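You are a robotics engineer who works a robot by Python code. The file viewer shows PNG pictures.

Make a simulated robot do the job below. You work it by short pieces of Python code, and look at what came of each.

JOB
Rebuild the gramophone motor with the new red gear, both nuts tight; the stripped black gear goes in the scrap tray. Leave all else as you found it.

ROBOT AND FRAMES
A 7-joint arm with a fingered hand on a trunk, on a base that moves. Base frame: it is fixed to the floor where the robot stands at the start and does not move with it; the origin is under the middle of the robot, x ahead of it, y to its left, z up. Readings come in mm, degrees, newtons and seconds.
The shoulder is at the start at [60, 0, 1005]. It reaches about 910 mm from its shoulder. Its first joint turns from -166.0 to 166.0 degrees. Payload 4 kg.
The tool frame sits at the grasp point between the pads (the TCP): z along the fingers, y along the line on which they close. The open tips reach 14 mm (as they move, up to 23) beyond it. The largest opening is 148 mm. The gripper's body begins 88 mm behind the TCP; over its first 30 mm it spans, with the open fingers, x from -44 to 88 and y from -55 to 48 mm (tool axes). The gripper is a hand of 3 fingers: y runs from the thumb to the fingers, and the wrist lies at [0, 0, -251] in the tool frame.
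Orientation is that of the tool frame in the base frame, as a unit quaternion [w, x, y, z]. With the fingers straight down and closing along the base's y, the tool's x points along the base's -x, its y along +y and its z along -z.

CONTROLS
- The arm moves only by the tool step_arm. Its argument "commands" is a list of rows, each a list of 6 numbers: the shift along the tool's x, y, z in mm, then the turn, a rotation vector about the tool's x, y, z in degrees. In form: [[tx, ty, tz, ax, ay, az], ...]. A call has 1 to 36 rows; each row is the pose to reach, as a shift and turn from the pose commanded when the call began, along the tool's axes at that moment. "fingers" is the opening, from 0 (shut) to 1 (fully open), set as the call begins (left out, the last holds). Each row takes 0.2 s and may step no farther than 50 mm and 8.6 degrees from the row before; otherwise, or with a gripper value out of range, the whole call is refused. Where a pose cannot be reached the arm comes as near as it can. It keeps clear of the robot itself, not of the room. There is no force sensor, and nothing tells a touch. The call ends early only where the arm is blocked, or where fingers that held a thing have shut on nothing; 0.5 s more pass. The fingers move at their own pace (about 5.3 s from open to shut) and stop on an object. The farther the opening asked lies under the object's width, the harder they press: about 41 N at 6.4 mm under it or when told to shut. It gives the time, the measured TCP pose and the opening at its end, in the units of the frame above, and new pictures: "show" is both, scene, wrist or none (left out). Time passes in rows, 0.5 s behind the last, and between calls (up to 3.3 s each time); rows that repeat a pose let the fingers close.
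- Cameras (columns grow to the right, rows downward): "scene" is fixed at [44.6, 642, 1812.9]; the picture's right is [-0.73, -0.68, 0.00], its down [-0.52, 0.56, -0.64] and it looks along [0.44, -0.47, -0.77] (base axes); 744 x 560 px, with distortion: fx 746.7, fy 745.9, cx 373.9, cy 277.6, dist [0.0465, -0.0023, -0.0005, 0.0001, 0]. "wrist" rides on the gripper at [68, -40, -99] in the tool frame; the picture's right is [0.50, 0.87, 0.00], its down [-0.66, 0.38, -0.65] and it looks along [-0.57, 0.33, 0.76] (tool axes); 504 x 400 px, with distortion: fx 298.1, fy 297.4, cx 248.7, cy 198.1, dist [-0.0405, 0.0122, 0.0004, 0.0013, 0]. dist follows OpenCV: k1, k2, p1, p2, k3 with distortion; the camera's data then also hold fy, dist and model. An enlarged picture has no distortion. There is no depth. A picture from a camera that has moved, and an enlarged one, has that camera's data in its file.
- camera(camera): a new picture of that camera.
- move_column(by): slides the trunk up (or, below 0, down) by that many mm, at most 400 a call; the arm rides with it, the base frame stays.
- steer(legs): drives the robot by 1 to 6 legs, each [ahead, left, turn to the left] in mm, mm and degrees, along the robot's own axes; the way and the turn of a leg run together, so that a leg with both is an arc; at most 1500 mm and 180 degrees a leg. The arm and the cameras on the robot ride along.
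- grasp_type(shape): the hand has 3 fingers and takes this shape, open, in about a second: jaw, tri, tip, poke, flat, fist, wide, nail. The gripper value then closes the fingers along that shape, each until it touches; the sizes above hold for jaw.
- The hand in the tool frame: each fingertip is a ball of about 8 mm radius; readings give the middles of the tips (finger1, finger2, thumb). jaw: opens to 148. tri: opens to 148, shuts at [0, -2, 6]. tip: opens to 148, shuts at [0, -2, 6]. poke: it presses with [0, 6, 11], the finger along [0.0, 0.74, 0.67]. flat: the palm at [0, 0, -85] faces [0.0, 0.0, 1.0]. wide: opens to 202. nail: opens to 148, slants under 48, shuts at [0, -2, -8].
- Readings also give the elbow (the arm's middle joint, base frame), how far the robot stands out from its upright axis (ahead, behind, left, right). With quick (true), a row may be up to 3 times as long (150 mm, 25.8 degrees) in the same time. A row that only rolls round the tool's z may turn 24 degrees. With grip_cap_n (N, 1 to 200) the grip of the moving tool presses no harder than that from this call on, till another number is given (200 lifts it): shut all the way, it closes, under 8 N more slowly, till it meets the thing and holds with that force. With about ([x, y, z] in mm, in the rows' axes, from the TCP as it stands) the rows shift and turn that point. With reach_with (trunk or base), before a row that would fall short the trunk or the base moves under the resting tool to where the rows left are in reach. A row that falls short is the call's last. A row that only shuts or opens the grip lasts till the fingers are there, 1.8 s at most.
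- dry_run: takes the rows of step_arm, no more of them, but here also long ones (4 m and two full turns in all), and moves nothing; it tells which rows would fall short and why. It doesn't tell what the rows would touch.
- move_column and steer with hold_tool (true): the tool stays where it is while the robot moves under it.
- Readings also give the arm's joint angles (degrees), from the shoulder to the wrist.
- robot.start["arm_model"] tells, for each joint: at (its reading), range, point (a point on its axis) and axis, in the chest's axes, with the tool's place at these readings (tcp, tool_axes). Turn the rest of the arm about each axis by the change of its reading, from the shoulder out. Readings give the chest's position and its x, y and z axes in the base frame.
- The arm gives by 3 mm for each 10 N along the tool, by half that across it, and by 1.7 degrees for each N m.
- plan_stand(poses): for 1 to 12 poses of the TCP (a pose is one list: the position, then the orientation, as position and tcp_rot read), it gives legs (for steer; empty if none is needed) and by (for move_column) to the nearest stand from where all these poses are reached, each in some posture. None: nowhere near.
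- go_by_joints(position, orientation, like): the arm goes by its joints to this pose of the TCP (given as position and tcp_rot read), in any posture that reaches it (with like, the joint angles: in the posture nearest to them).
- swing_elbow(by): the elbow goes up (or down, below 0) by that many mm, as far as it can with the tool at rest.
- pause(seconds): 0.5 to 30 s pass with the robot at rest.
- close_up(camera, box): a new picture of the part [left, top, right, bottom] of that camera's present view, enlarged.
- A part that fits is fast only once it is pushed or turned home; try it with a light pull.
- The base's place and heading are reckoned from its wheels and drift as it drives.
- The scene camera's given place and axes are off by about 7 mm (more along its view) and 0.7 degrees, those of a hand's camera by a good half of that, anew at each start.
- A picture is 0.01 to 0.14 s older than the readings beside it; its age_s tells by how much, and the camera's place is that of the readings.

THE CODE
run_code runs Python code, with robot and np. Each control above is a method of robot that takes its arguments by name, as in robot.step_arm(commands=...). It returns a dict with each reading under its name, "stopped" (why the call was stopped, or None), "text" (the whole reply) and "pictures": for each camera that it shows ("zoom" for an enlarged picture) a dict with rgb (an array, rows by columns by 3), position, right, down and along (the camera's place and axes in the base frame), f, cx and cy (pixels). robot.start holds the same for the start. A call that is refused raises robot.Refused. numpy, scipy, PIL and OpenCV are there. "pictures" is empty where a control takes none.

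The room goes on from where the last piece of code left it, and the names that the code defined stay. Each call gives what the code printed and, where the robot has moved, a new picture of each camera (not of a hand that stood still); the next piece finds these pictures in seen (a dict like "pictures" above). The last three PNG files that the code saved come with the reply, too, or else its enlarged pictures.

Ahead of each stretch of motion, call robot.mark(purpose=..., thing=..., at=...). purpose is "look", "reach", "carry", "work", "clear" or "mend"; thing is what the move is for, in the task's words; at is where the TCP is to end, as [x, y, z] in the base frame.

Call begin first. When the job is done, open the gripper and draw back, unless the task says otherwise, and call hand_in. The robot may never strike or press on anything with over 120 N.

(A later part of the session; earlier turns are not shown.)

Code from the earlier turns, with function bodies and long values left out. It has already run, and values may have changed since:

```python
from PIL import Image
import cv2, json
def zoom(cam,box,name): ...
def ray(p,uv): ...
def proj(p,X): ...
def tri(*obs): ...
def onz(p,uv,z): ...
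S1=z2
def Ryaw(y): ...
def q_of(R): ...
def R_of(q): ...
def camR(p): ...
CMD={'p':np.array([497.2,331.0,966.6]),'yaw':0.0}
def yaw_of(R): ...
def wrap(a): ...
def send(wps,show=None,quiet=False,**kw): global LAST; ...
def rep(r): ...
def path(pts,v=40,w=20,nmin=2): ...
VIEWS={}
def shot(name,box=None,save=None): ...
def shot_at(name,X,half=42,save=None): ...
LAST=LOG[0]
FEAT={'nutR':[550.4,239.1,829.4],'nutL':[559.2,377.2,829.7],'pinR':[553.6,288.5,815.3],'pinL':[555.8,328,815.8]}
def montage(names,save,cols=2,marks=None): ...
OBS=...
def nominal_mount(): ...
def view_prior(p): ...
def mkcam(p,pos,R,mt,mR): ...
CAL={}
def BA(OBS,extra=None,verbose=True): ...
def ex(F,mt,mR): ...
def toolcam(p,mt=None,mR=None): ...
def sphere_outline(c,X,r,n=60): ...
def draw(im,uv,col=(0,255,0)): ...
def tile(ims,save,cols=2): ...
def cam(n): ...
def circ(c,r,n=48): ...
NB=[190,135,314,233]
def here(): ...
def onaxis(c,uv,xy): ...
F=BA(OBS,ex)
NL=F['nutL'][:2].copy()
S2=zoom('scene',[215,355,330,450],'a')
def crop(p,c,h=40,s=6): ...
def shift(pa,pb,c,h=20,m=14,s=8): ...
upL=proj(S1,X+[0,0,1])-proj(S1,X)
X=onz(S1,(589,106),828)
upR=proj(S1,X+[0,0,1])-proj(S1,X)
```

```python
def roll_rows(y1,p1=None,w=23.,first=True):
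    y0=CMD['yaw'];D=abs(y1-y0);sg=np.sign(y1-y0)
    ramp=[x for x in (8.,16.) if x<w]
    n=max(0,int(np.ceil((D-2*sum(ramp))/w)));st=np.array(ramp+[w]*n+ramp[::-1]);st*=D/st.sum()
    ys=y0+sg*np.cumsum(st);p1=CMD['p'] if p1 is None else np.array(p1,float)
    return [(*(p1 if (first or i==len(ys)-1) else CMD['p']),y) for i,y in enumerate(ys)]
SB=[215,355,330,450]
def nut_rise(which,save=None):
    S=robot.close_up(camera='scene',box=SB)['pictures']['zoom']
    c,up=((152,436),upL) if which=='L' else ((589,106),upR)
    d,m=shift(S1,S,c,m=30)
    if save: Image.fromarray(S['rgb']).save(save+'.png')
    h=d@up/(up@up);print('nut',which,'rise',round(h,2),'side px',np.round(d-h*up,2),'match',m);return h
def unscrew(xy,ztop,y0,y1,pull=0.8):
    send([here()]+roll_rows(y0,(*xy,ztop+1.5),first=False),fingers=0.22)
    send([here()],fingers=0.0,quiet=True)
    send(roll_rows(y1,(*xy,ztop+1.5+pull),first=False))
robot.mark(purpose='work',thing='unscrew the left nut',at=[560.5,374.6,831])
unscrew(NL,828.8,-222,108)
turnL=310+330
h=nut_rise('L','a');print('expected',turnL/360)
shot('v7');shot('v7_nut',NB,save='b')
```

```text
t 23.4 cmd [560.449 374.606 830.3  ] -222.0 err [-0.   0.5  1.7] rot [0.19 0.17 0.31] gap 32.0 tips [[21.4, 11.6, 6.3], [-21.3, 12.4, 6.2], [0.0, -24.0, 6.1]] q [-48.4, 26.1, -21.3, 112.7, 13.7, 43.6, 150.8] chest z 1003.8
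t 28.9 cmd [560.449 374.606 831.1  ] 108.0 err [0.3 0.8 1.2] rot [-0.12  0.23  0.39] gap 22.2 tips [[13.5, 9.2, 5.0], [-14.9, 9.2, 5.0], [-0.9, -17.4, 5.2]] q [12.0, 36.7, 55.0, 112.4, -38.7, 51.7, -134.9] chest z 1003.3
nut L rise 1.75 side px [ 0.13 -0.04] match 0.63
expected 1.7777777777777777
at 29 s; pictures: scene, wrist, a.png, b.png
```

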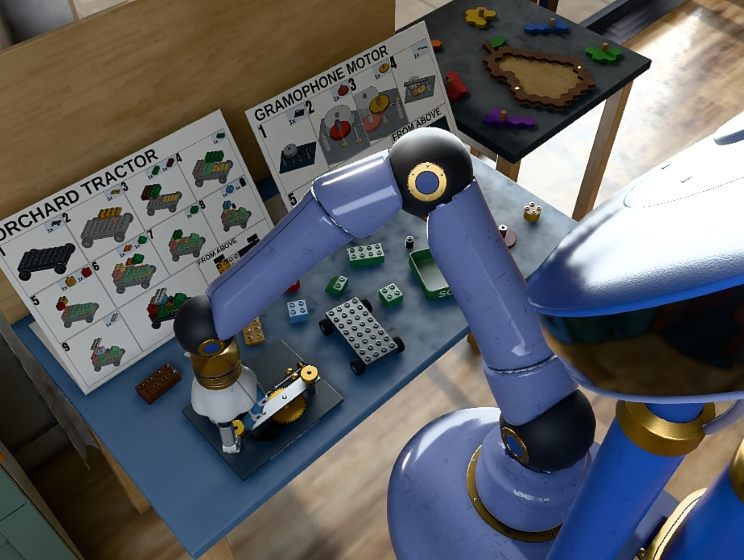

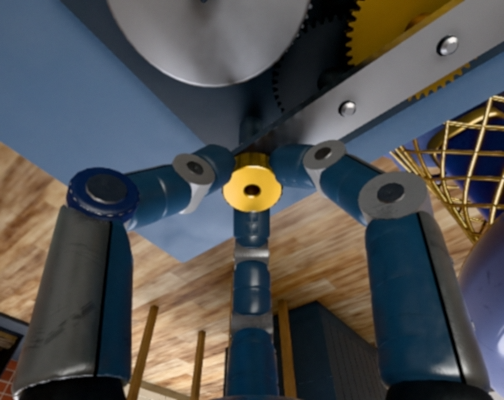

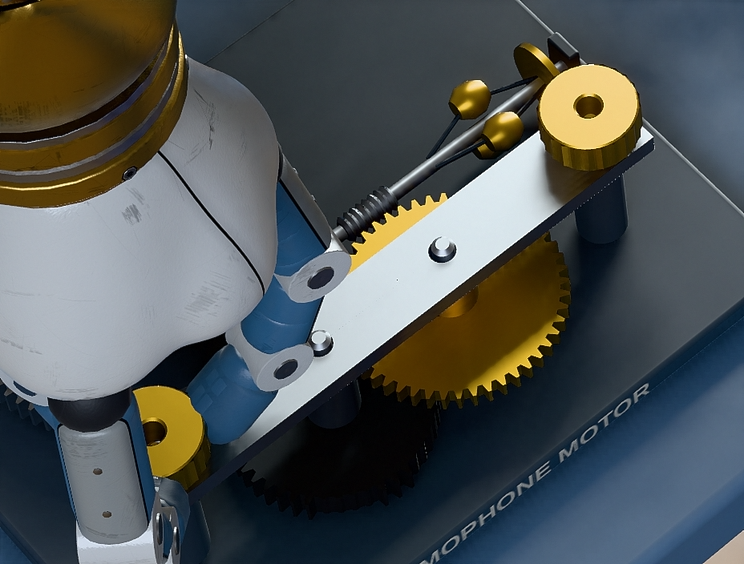

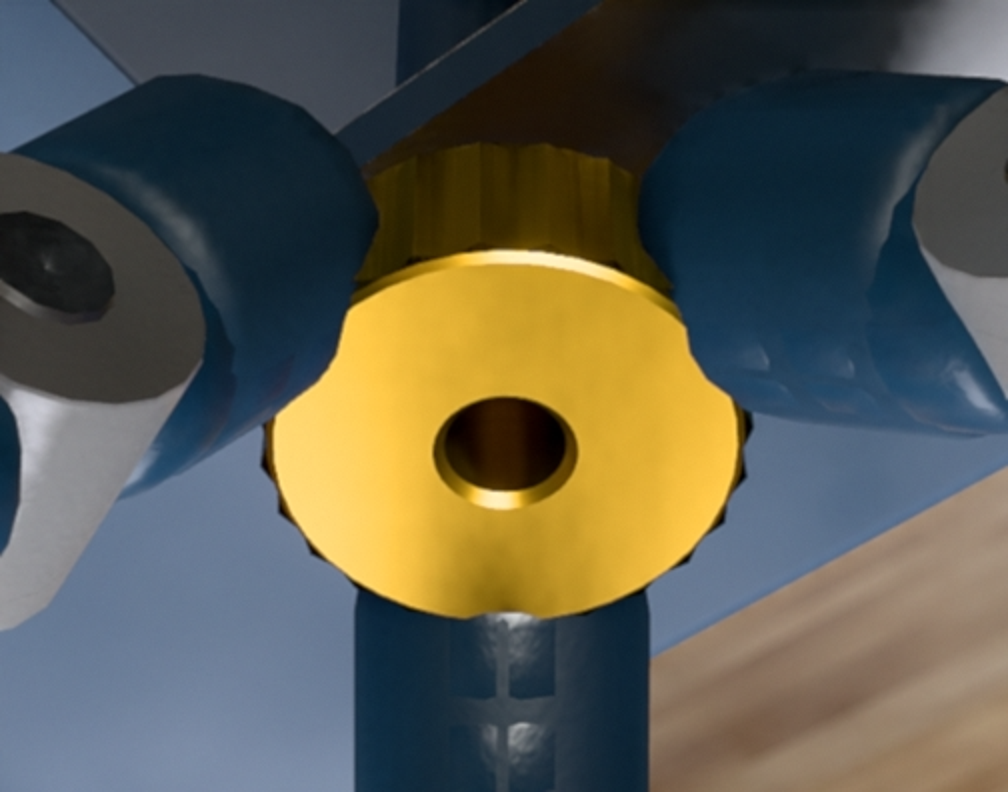

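```python
unscrew(NL,827.95+turnL/360,-228,92,pull=1.7)
turnL+=320
h=nut_rise('L','a');print('expected',turnL/360)
shot('v8');shot('v8_nut',NB,save='b')
```

```text
t 34.2 cmd [560.449 374.606 831.228] -228.0 err [2.  1.4 0.7] rot [ 0.    0.   -0.16] gap 32.2 tips [[20.2, 11.6, 6.0], [-21.0, 11.1, 5.4], [-0.1, -23.5, 6.5]] q [-49.9, 26.2, -23.0, 112.6, 14.4, 43.9, 156.7] chest z 1003.4
t 39.5 cmd [560.449 374.606 832.928] 92.0 err [ 0.7  0.1 -1.2] rot [-0.24 -0.09  0.11] gap 22.4 tips [[14.6, 8.5, 5.1], [-14.5, 9.2, 4.6], [-1.1, -17.1, 5.4]] q [9.1, 34.3, 50.7, 112.6, -35.1, 49.8, -121.4] chest z 1003.9
nut L rise 2.7 side px [ 0.17 -0.05] match 0.951
expected 2.6666666666666665
at 39 s; pictures: scene, wrist, a.png, b.png
```

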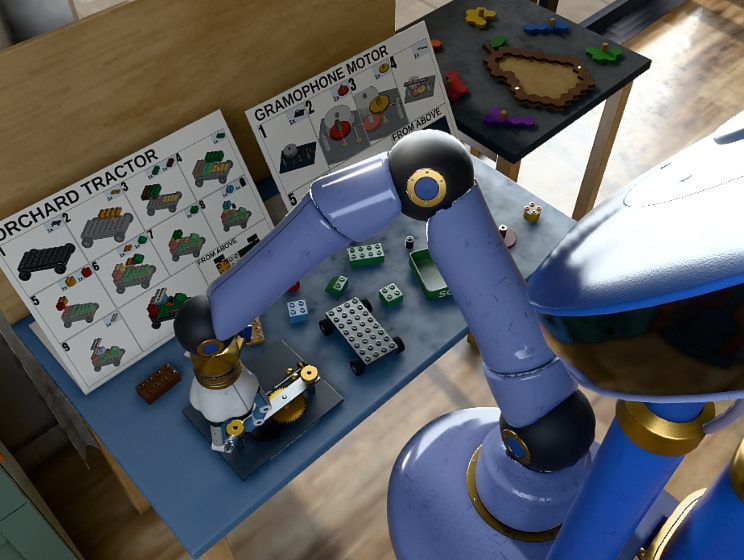

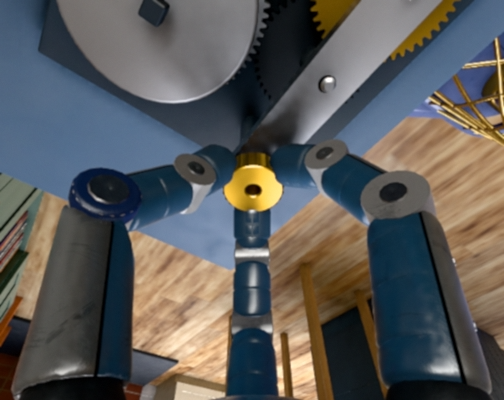

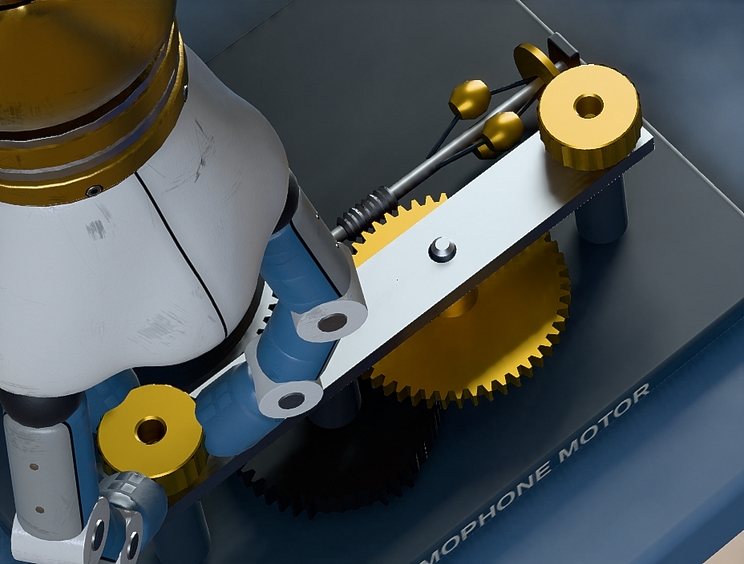

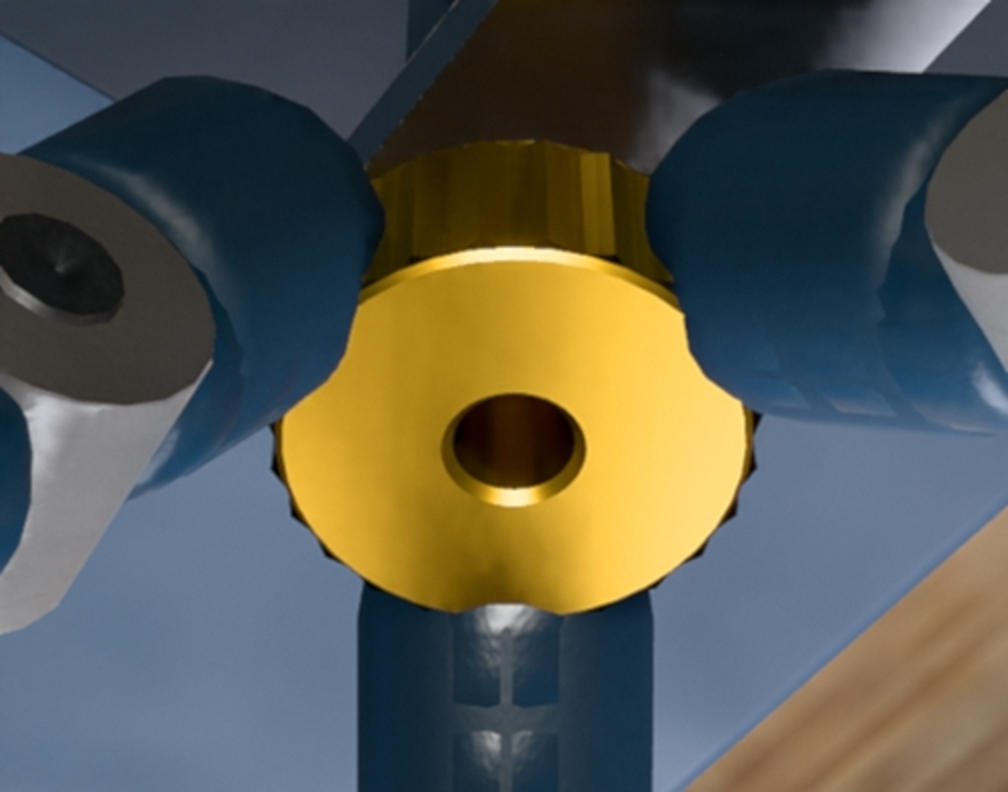

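```python
unscrew(NL,827.95+turnL/360,-230,95,pull=1.7)
turnL+=325
h=nut_rise('L','a');print('expected',turnL/360)
shot('v9');shot('v9_nut',NB,save='b')
```

```text
t 44.7 cmd [560.449 374.606 832.117] -230.0 err [0.3 0.4 0.1] rot [0.15 0.06 0.2 ] gap 31.8 tips [[20.7, 11.3, 6.4], [-20.5, 11.9, 6.7], [0.5, -24.8, 5.8]] q [-48.4, 25.9, -21.4, 112.6, 13.6, 43.8, 159.1] chest z 1004.1
t 49.9 cmd [560.449 374.606 833.817] 95.0 err [ 1.8  1.2 -0.5] rot [ 0.01 -0.16  0.19] gap 21.3 tips [[15.6, 9.9, 5.5], [-14.4, 8.7, 5.5], [0.1, -16.4, 4.4]] q [10.5, 35.1, 52.7, 112.6, -36.4, 50.5, -123.6] chest z 1003.3
nut L rise 3.6 side px [ 0.06 -0.02] match 0.966
expected 3.5694444444444446
at 50 s; pictures: scene, wrist, a.png, b.png
```

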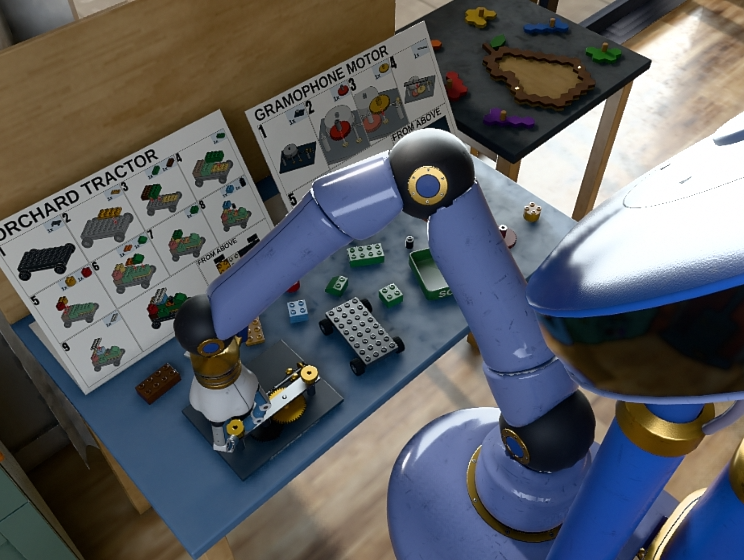

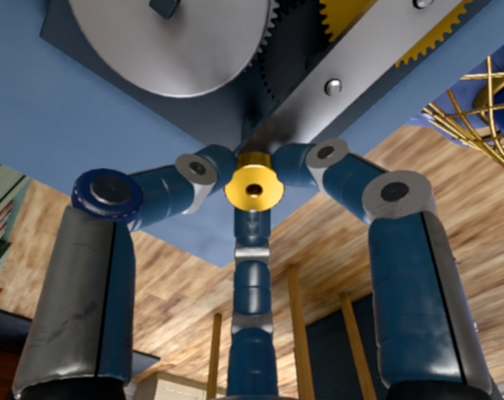

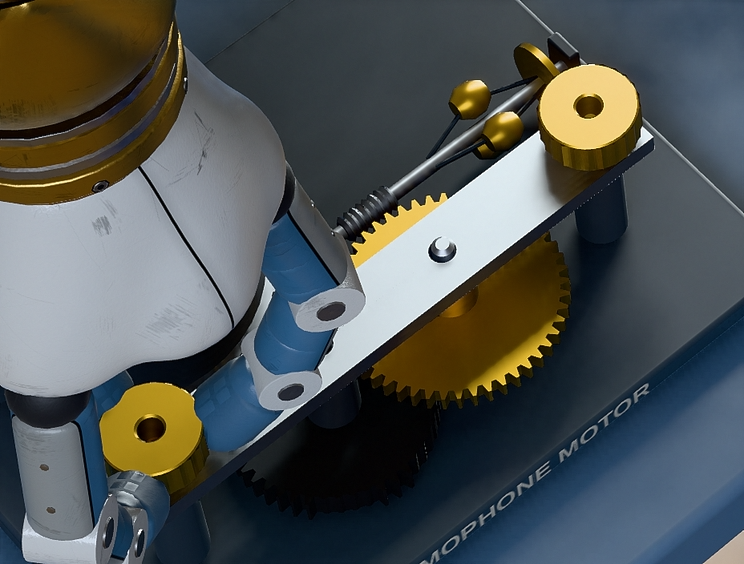

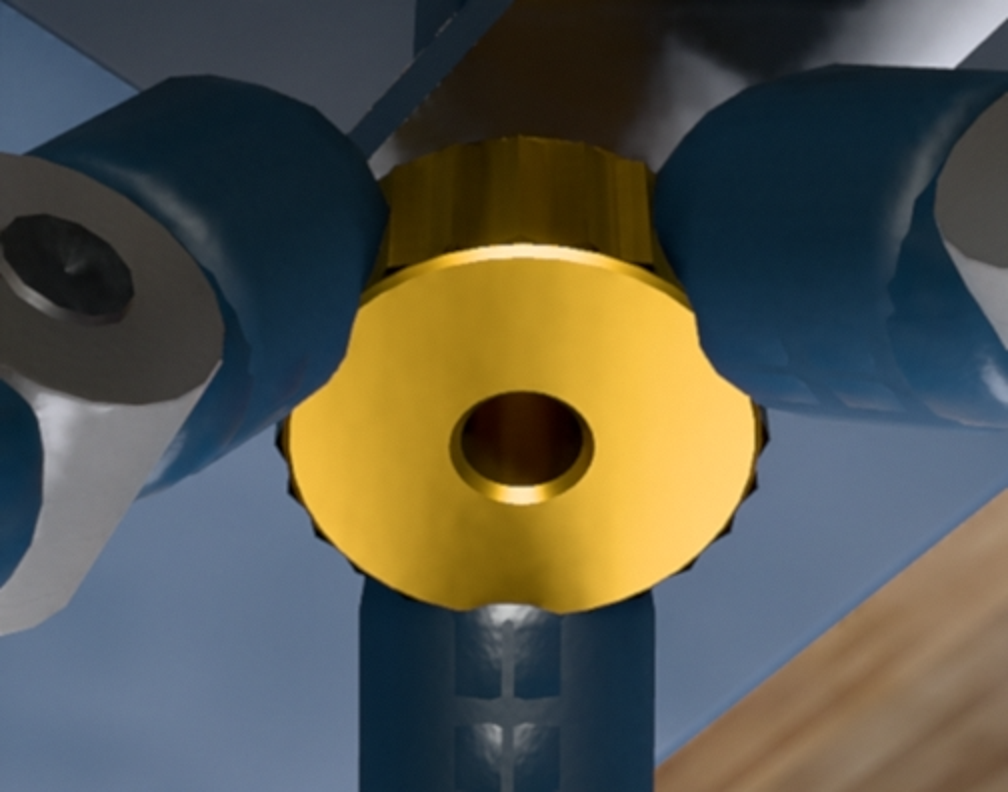

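```python
for i in range(3):
    unscrew(NL,827.95+turnL/360,-230,95,pull=1.9)
    turnL+=325
    h=nut_rise('L','a');print('expected',turnL/360)
    if abs(h-turnL/360)>0.25 or LAST['stopped']: break
shot('v10');shot('v10_nut',NB,save='b')
```

```text
t 54.8 cmd [560.449 374.606 833.019] -230.0 err [0.1 0.3 0.2] rot [-0.15 -0.06 -0.05] gap 32.1 tips [[20.8, 11.6, 6.1], [-21.6, 12.1, 6.2], [-0.2, -24.1, 7.0]] q [-49.7, 25.9, -22.7, 112.5, 13.8, 44.1, 159.2] chest z 1003.4
t 59.9 cmd [560.449 374.606 834.919] 95.0 err [1.5 1.3 0.9] rot [-0.16 -0.01  0.03] gap 21.8 tips [[15.9, 8.6, 5.5], [-13.6, 8.4, 5.1], [0.4, -16.8, 5.0]] q [10.2, 34.7, 52.3, 112.3, -35.7, 50.7, -123.9] chest z 1004.1
nut L rise 8.03 side px [ 1.35 -0.39] match 0.96
expected 4.472222222222222
at 60 s; pictures: scene, wrist, a.png, b.png
```

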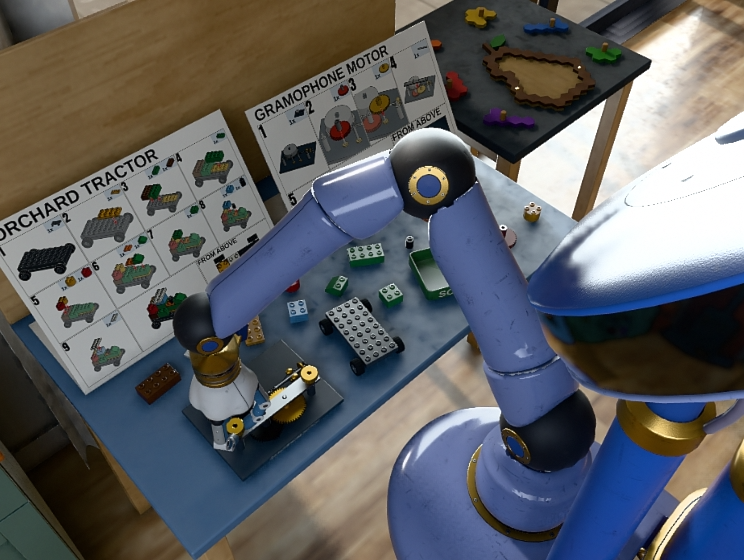

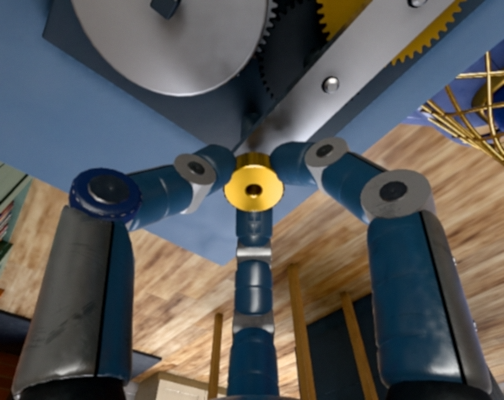

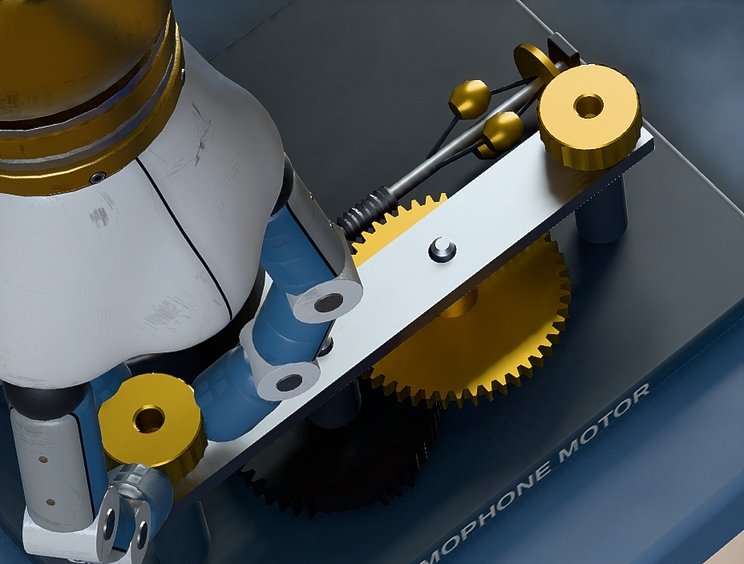

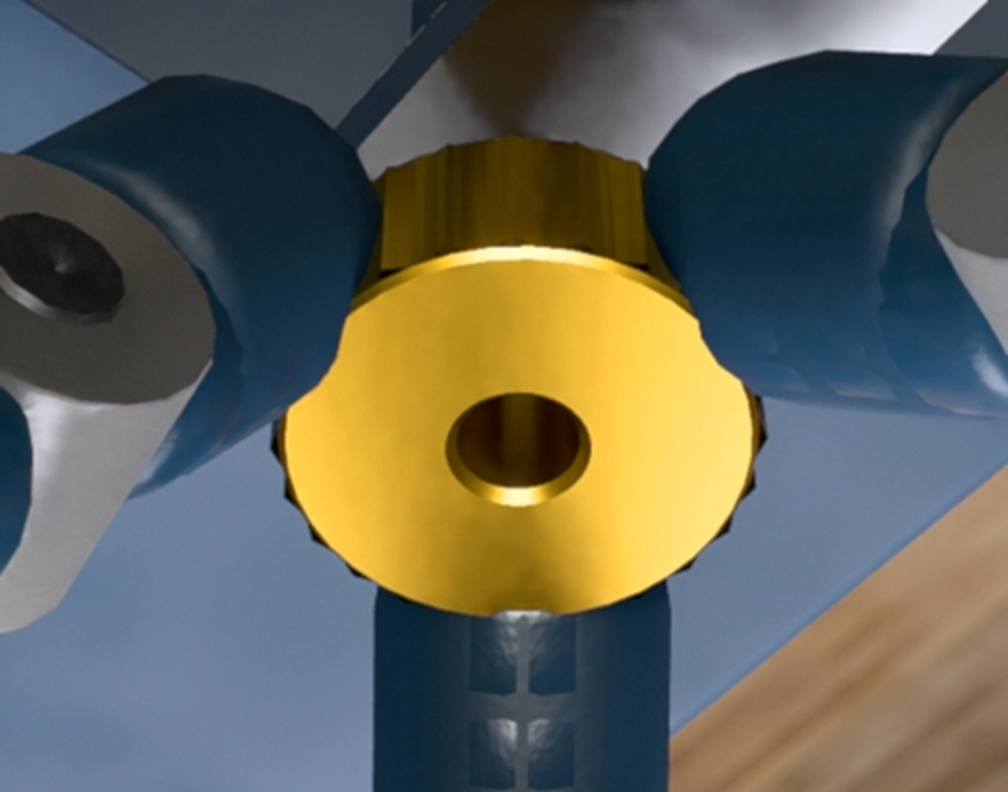

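```python
F=CAL['F']
print(onaxis(cam('v5_cFL'),(299,214),F['cFL'][:2]),onaxis(cam('v5_cBL'),(247,213),F['cBL'][:2]))
print('table corner',tri((cam('v1'),(393,137)),(cam('v7'),(181,262)),(cam('v8'),(229,269))))
for n,uv in [('v1',(225,2)),('v1',(393,137)),('v1',(237,279)),('v1',(202,232)),('v1',(232,270)),('v5',(100,20)),('v5',(170,250))]: print(onz(cam(n),uv,762))
print('gov',tri((cam('v1_nutR'),(305,372)),(cam('v2_pinR'),(446,368))),tri((cam('v1_nutR'),(305,372)),(cam('v3'),(487,3))))
```

```text
[518.35  406.5   763.544] [675.83  396.908 764.59 ]
table corner (array([493.156, 521.511, 757.038]), [1.63, 1.21, 0.43])
[470.882 288.478 762.   ]
[491.334 515.881 762.   ]
[831.928 497.249 762.   ]
[750.241 392.879 762.   ]
[812.529 476.936 762.   ]
[486.241 431.59  762.   ]
[484.866 253.111 762.   ]
gov (array([594.291, 241.324, 793.464]), [0.21, 0.21]) (array([594.978, 243.228, 789.382]), [3.07, 3.07])
at 60 s; pictures: none, as the robot has not moved
```

```python
def smooth(pts,r=15,n=6):
    P=np.array([list(here())]+[list(p) for p in pts],float);out=[]
    for i in range(1,len(P)-1):
        a,b,c=P[i-1],P[i],P[i+1]
        la=np.linalg.norm((b-a)[:3]);lc=np.linalg.norm((c-b)[:3])
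        s=b+(a-b)*min(r/max(la,1e-6),0.5);e=b+(c-b)*min(r/max(lc,1e-6),0.5)
        for t in np.linspace(0,1,n): out.append((1-t)**2*s+2*t*(1-t)*b+t*t*e)
    return out+[P[-1]]
def flow(pts,v=40,w=8.3,v0=8,v1=4,acc=10,r=15):
    """rows along rounded polyline; v in mm/row; starts at v0, ends at v1"""
    P=np.array([list(here())]+[list(p) for p in smooth(pts,r)],float)
    d=np.diff(P,axis=0);L=np.maximum(np.linalg.norm(d[:,:3],axis=1),np.abs(d[:,3])/w*v);S=np.r_[0,np.cumsum(L)];T=S[-1]
    for n in range(1,200):
        k=np.arange(n);st=np.minimum(v,np.minimum(v0+acc*k,v1+acc*0.7*k[::-1]))
        if st.sum()>=T: break
    s=np.cumsum(st)/st.sum()*T
    return [tuple(np.interp(x,S,P[:,k]) for k in range(4)) for x in s]
PL=np.array([640,455.]);PR=np.array([535,461.7])
robot.mark(purpose='carry',thing='left nut',at=[*PL,778.5])
rows=flow([(*NL,858,95),(*PL,840,-10),(*PL,783,-60)],w=15,v0=5);print(len(rows))
r=send(rows,quick=True)
shot('v11');shot('v11_nut',NB,save='b')
z=zoom('scene',[140,400,240,480],'a')
```

```text
16
t 63.6 cmd [640. 455. 783.] -60.0 err [0.3 0.2 0.7] rot [-0.16 -0.04  0.16] gap 21.8 tips [[14.7, 8.5, 5.4], [-14.8, 9.0, 4.0], [0.4, -16.8, 5.0]] q [-24.9, 45.2, 13.5, 86.5, -12.5, 49.8, 12.5] chest z 1003.4
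at 64 s; pictures: scene, wrist, b.png, a.png
```

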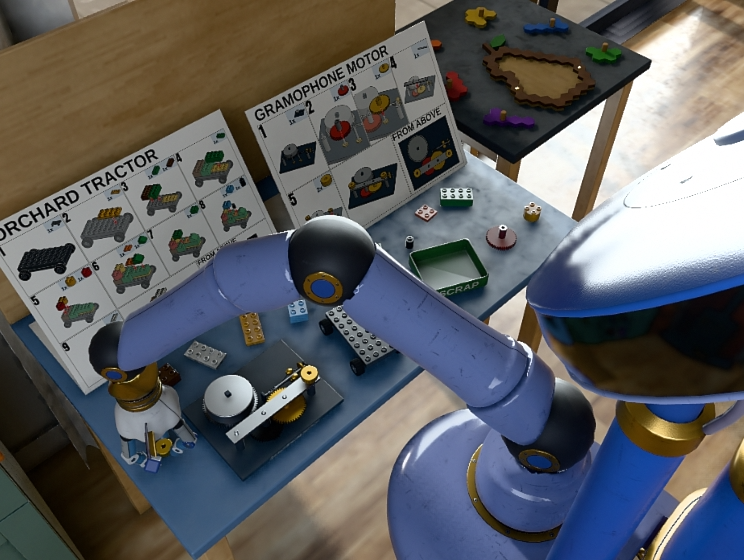

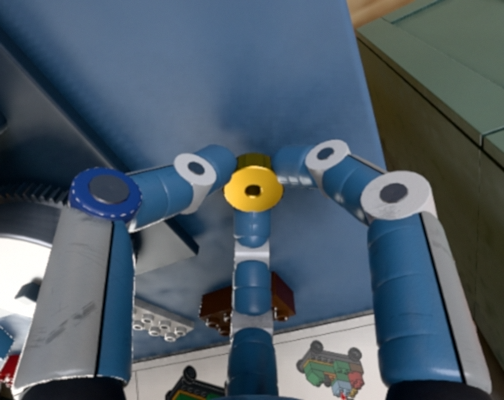

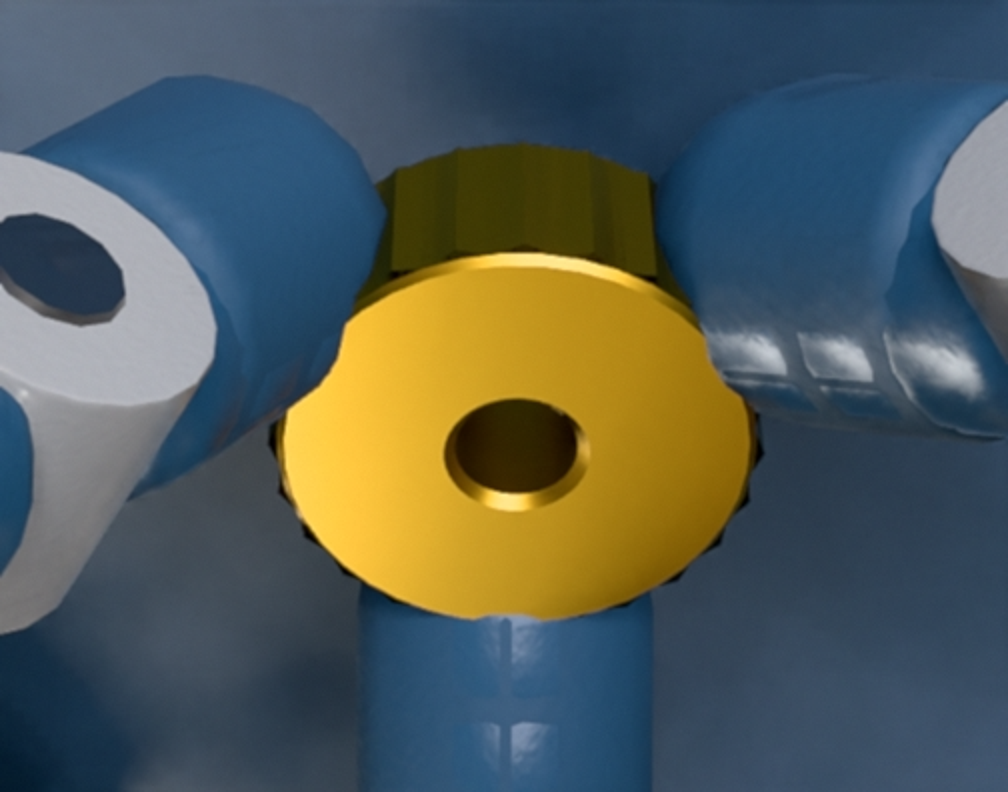

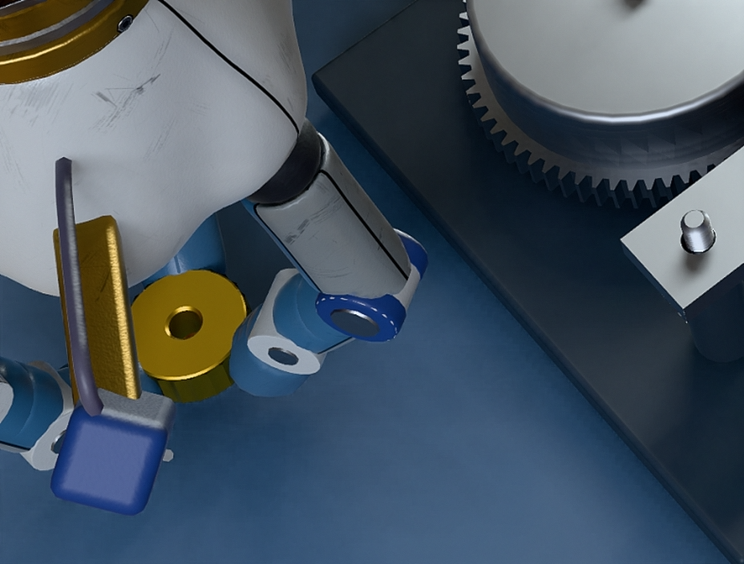

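```python
SA=z
r=send([(*PL,780,-60),(*PL,778.2,-60)])
SB1=zoom('scene',[140,400,240,480],'a');X=onz(SA,(184,323),778);up=proj(SA,X+[0,0,1])-proj(SA,X);print(up,shift(SA,SB1,(184,323),m=20))
robot.mark(purpose='clear',thing='left nut',at=[*PL,840])
r=send([here()],fingers=0.25)
shot('v12');shot('v12_nut',NB)
SB2=zoom('scene',[140,400,240,480],'a');print(shift(SA,SB2,(184,323),m=20))
NR=CAL['F']['nutR'][:2].copy()
robot.mark(purpose='reach',thing='right nut',at=[*NR,858])
rows=flow([(*PL,872,-70),(*NR,872,-246),(*NR,858,-246)],w=15,v0=8,r=25);print(len(rows))
r=send(rows,quick=True)
shot('v13')
for k in ['nutR','pinR','cFR','pinL']: shot_at('v13_'+k,CAL['F'][k],half=50 if k=='nutR' else 42)
montage(['v12_nut']+['v13_'+k for k in ['nutR','pinR','cFR']],'b',marks={'v13_'+k:proj(cam('v13_'+k),CAL['F'][k]) for k in ['nutR','pinR','cFR']})
```

```text
t 64.5 cmd [640.  455.  778.2] -60.0 err [0.1 0.1 0.4] rot [-0.16 -0.04  0.16] gap 21.8 tips [[14.7, 8.5, 5.4], [-14.8, 9.0, 4.0], [0.4, -16.8, 5.0]] q [-25.0, 45.7, 13.3, 86.5, -12.6, 49.3, 12.6] chest z 1003.4
[-0.998 -2.189] (array([ 5.75, 11.75]), 0.99)
t 65.7 cmd [640.  455.  778.2] -60.0 err [0.1 0.3 0.5] rot [-0.16 -0.04  0.16] gap 37.5 tips [[23.1, 13.5, 6.4], [-22.9, 12.5, 6.0], [0.6, -27.7, 5.9]] q [-25.0, 45.7, 13.3, 86.5, -12.6, 49.3, 12.6] chest z 1003.4
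(array([10.75, 20.  ]), 0.583)
19
t 69.9 cmd [551.579 235.225 858.   ] -246.0 err [0.5 1.1 0.7] rot [-0.1   0.06 -0.17] gap 37.0 tips [[23.1, 13.5, 6.4], [-23.3, 13.5, 5.8], [0.6, -27.7, 5.9]] q [-37.1, 14.9, -27.7, 124.0, 10.1, 43.1, 159.1] chest z 1003.4
at 70 s; pictures: scene, wrist, a.png, b.png
```

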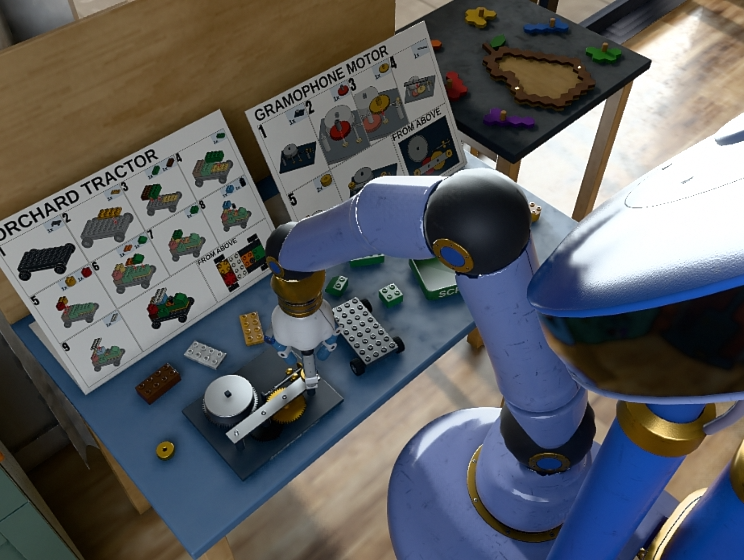

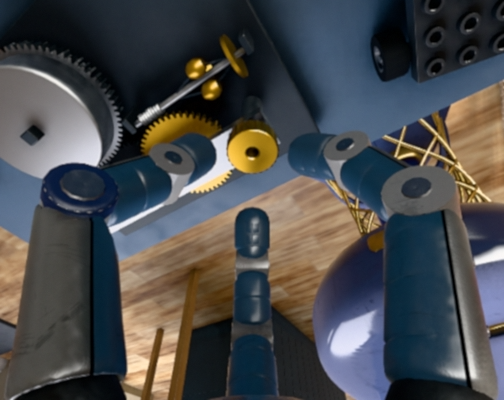

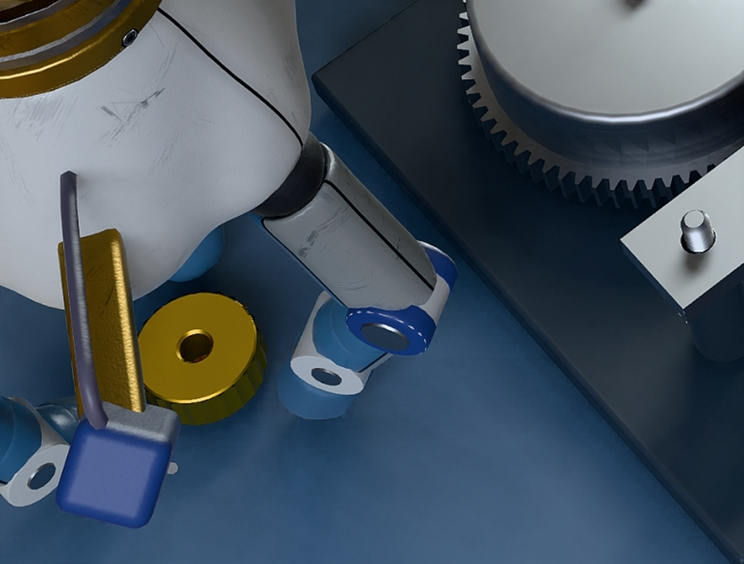

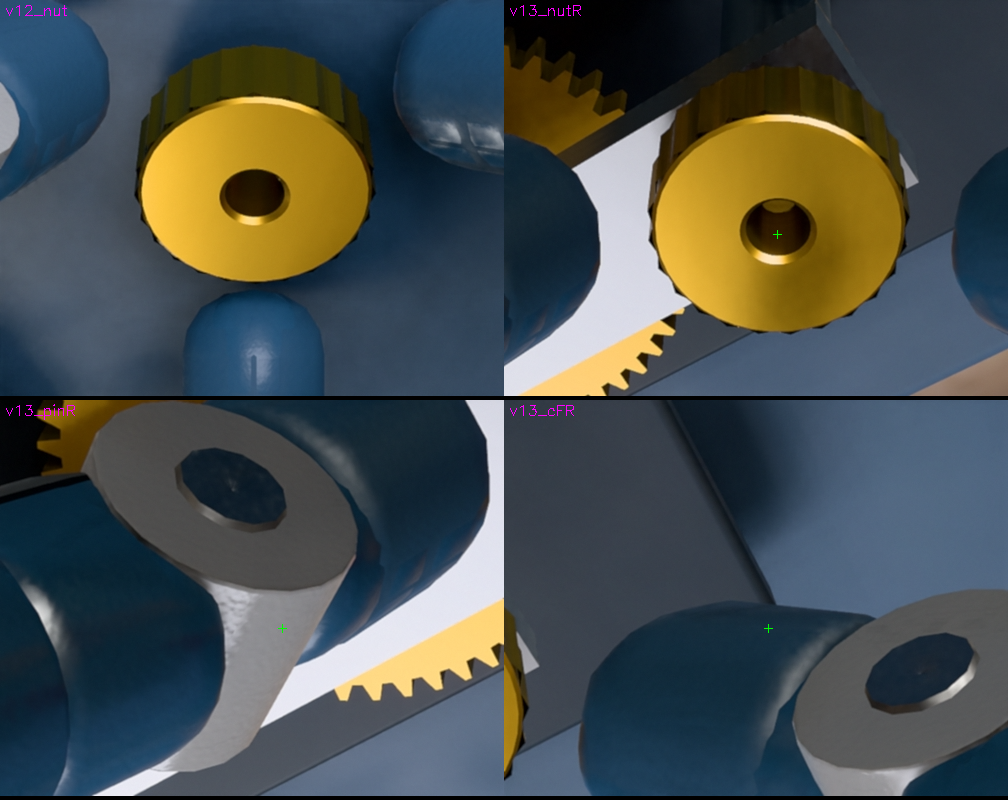

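```python
OBS['v13_nutR']={'nutR':(274.5,231)}
F=BA(OBS,ex,False);NR=F['nutR'][:2].copy();print(F['nutR'],F['nutL'])
c=cam('v12_nut');T=onaxis(c,(255,197),PL);print('parked top',T)
e=onz(c,(255,97),T[2]-0.5);print(e,np.linalg.norm(e[:2]-T[:2]),onaxis(c,(255,46),e[:2]))
robot.mark(purpose='reach',thing='right nut',at=[*NR,829.5])
r=send(flow([(*NR,829.5,-246)],v=14))
shot('v14');shot('v14_nutR',NB,save='b')
robot.mark(purpose='work',thing='unscrew the right nut',at=[*NR,834])
send([here()],fingers=0.0)
send(roll_rows(76,(*NR,830.3),first=False,w=20))
turnR=322
h=nut_rise('R','a');print('expected',turnR/360)
```

```text
[551.738 235.041 827.72 ] [560.479 374.595 827.727]
parked top [640.002 455.004 772.651]
[628.732 461.337 772.151] 12.927090539262911 [628.751 461.37  762.05 ]
t 71.0 cmd [551.738 235.041 829.5  ] -246.0 err [0.7 0.7 0.3] rot [ 0.03 -0.16 -0.08] gap 37.0 tips [[23.1, 13.5, 6.4], [-23.3, 13.5, 5.8], [0.6, -27.7, 5.9]] q [-35.4, 18.7, -26.3, 125.4, 13.2, 38.5, 156.2] chest z 1003.4
t 73.0 cmd [551.738 235.041 829.5  ] -246.0 err [ 0.6 -0.   1. ] rot [ 0.    0.   -0.08] gap 21.4 tips [[14.6, 9.1, 4.6], [-15.4, 8.8, 6.8], [0.3, -16.8, 5.1]] q [-35.4, 18.8, -26.3, 125.4, 13.2, 38.5, 156.2] chest z 1003.4
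t 77.0 cmd [551.738 235.041 830.3  ] 76.0 err [-0.6  1.7  0.7] rot [-0.14  0.18  0.03] gap 21.4 tips [[14.6, 9.1, 4.6], [-15.4, 8.8, 6.8], [0.3, -16.8, 5.1]] q [22.5, 21.3, 39.6, 125.2, -21.2, 40.3, -134.4] chest z 1003.3
nut R rise 1.01 side px [ 0.13 -0.02] match 0.978
expected 0.8944444444444445
at 77 s; pictures: scene, wrist, b.png, a.png
```

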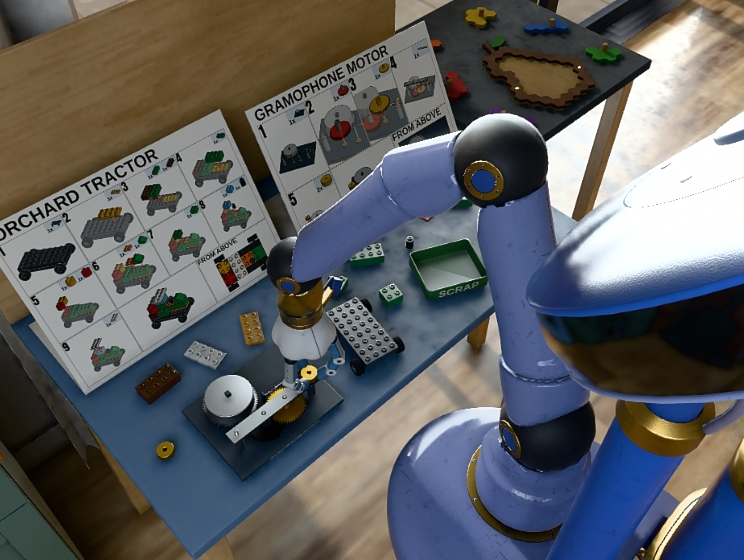

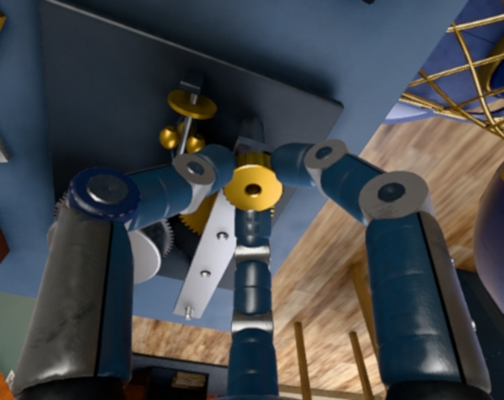

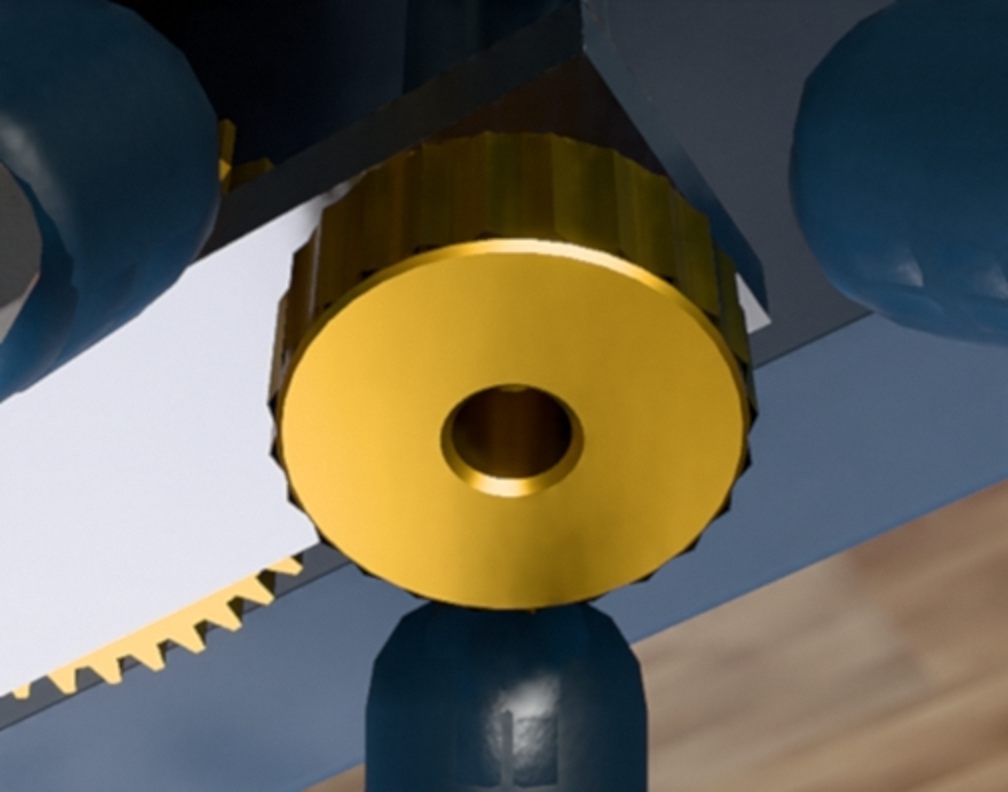

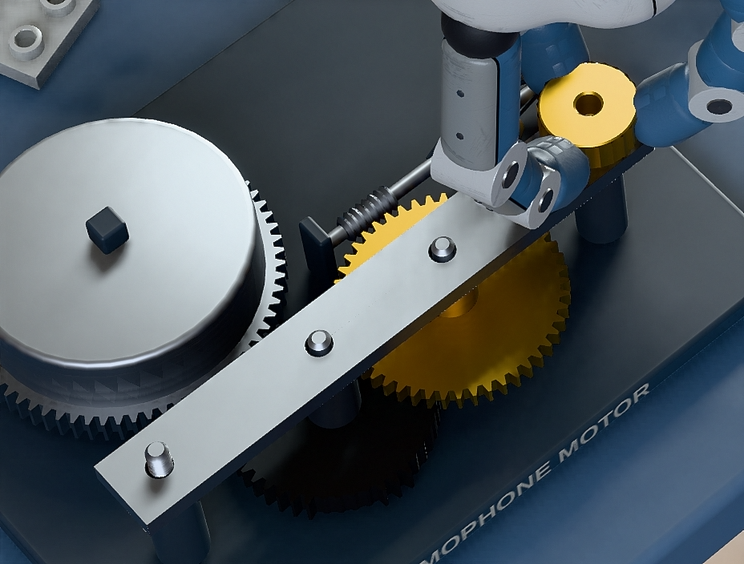

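```python
OBS['v14_nutR']={'nutR':(255.7,219.7)}
FEAT['studL']=[560.45,374.55,821.5]
shot('v15')
for k in ['pinR','pinL','studL','cFR','cBR']: shot_at('v15_'+k,CAL['F'].get(k,FEAT[k]))
montage(['v15_'+k for k in ['pinR','pinL','studL','cFR']],'c')
for i in range(4):
    unscrew(NR,827.85+turnR/360,-248,78,pull=1.0 if i<2 else 1.8)
    turnR+=326
    h=nut_rise('R','a');print('expected',turnR/360)
    if abs(h-turnR/360)>0.4 or LAST['stopped']: break
shot('v16');shot('v16_nut',NB,save='b')
```

```text
t 82.0 cmd [551.738 235.041 830.244] -248.0 err [-0.3  2.1  0.9] rot [ 0.03 -0.16  0.27] gap 32.4 tips [[21.4, 11.9, 6.3], [-21.0, 12.3, 5.4], [0.0, -24.0, 6.1]] q [-36.5, 18.7, -27.5, 125.5, 13.9, 38.4, 157.1] chest z 1003.4
t 87.1 cmd [551.738 235.041 831.244] 78.0 err [ 1.4 -0.4 -1.2] rot [-0.09 -0.07  0.14] gap 21.3 tips [[15.0, 7.8, 4.8], [-16.1, 9.2, 4.7], [-0.2, -16.2, 4.5]] q [24.5, 21.9, 41.8, 125.4, -22.9, 40.2, -135.0] chest z 1003.9
nut R rise 1.86 side px [-0.15  0.02] match 0.978
expected 1.8
t 91.9 cmd [551.738 235.041 831.15 ] -248.0 err [ 0.5 -0.  -0.5] rot [ 0.13 -0.22  0.02] gap 33.9 tips [[20.2, 11.7, 4.2], [-20.6, 12.3, 4.4], [0.0, -24.2, 6.5]] q [-35.6, 18.6, -26.5, 125.5, 13.3, 38.3, 157.9] chest z 1003.9
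t 97.1 cmd [551.738 235.041 832.15 ] 78.0 err [ 0.7 -0.4 -0.2] rot [-0.32  0.03  0.23] gap 24.1 tips [[12.0, 12.7, 3.8], [-18.0, 5.2, 4.3], [-0.3, -16.2, 4.2]] q [24.7, 21.9, 42.1, 125.3, -23.1, 40.6, -135.0] chest z 1004.1
nut R rise 2.76 side px [-0.05  0.01] match 0.98
expected 2.7055555555555557
t 101.7 cmd [551.738 235.041 832.056] -248.0 err [0.9 0.8 1.1] rot [ 0.03 -0.16  0.02] gap 33.8 tips [[20.7, 13.5, 6.6], [-21.6, 12.0, 6.2], [-0.3, -24.9, 4.3]] q [-35.1, 18.2, -25.9, 125.5, 12.8, 38.5, 158.4] chest z 1004.2
t 107.4 cmd [551.738 235.041 833.856] 78.0 err [-0.   0.5 -0.4] rot [-0.25 -0.06 -0.02] gap 23.5 tips [[15.0, 7.8, 4.8], [-15.2, 7.9, 5.5], [0.0, -16.9, 4.0]] q [23.1, 21.0, 40.3, 125.3, -21.1, 40.3, -136.4] chest z 1004.1
nut R rise 3.65 side px [ 0.05 -0.01] match 0.982
expected 3.611111111111111
t 112.3 cmd [551.738 235.041 832.961] -248.0 err [1.4 2.6 1.7] rot [ 0.35 -0.1   0.02] gap 32.3 tips [[19.4, 11.4, 6.3], [-19.9, 12.1, 6.4], [-0.3, -24.1, 6.6]] q [-33.7, 17.9, -24.5, 125.1, 12.1, 39.1, 158.8] chest z 1003.5
t 117.4 cmd [551.738 235.041 834.761] 78.0 err [ 0.5 -0.2  0.3] rot [-0.23  0.11 -0.02] gap 22.8 tips [[15.3, 8.8, 5.5], [-14.9, 8.2, 4.9], [-0.4, -15.6, 5.3]] q [23.4, 20.7, 40.7, 125.1, -21.0, 41.0, -136.3] chest z 1003.5
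nut R rise 5.86 side px [ 1.24 -0.15] match 0.974
expected 4.516666666666667
at 117 s; pictures: scene, wrist, c.png, a.png, b.png
```

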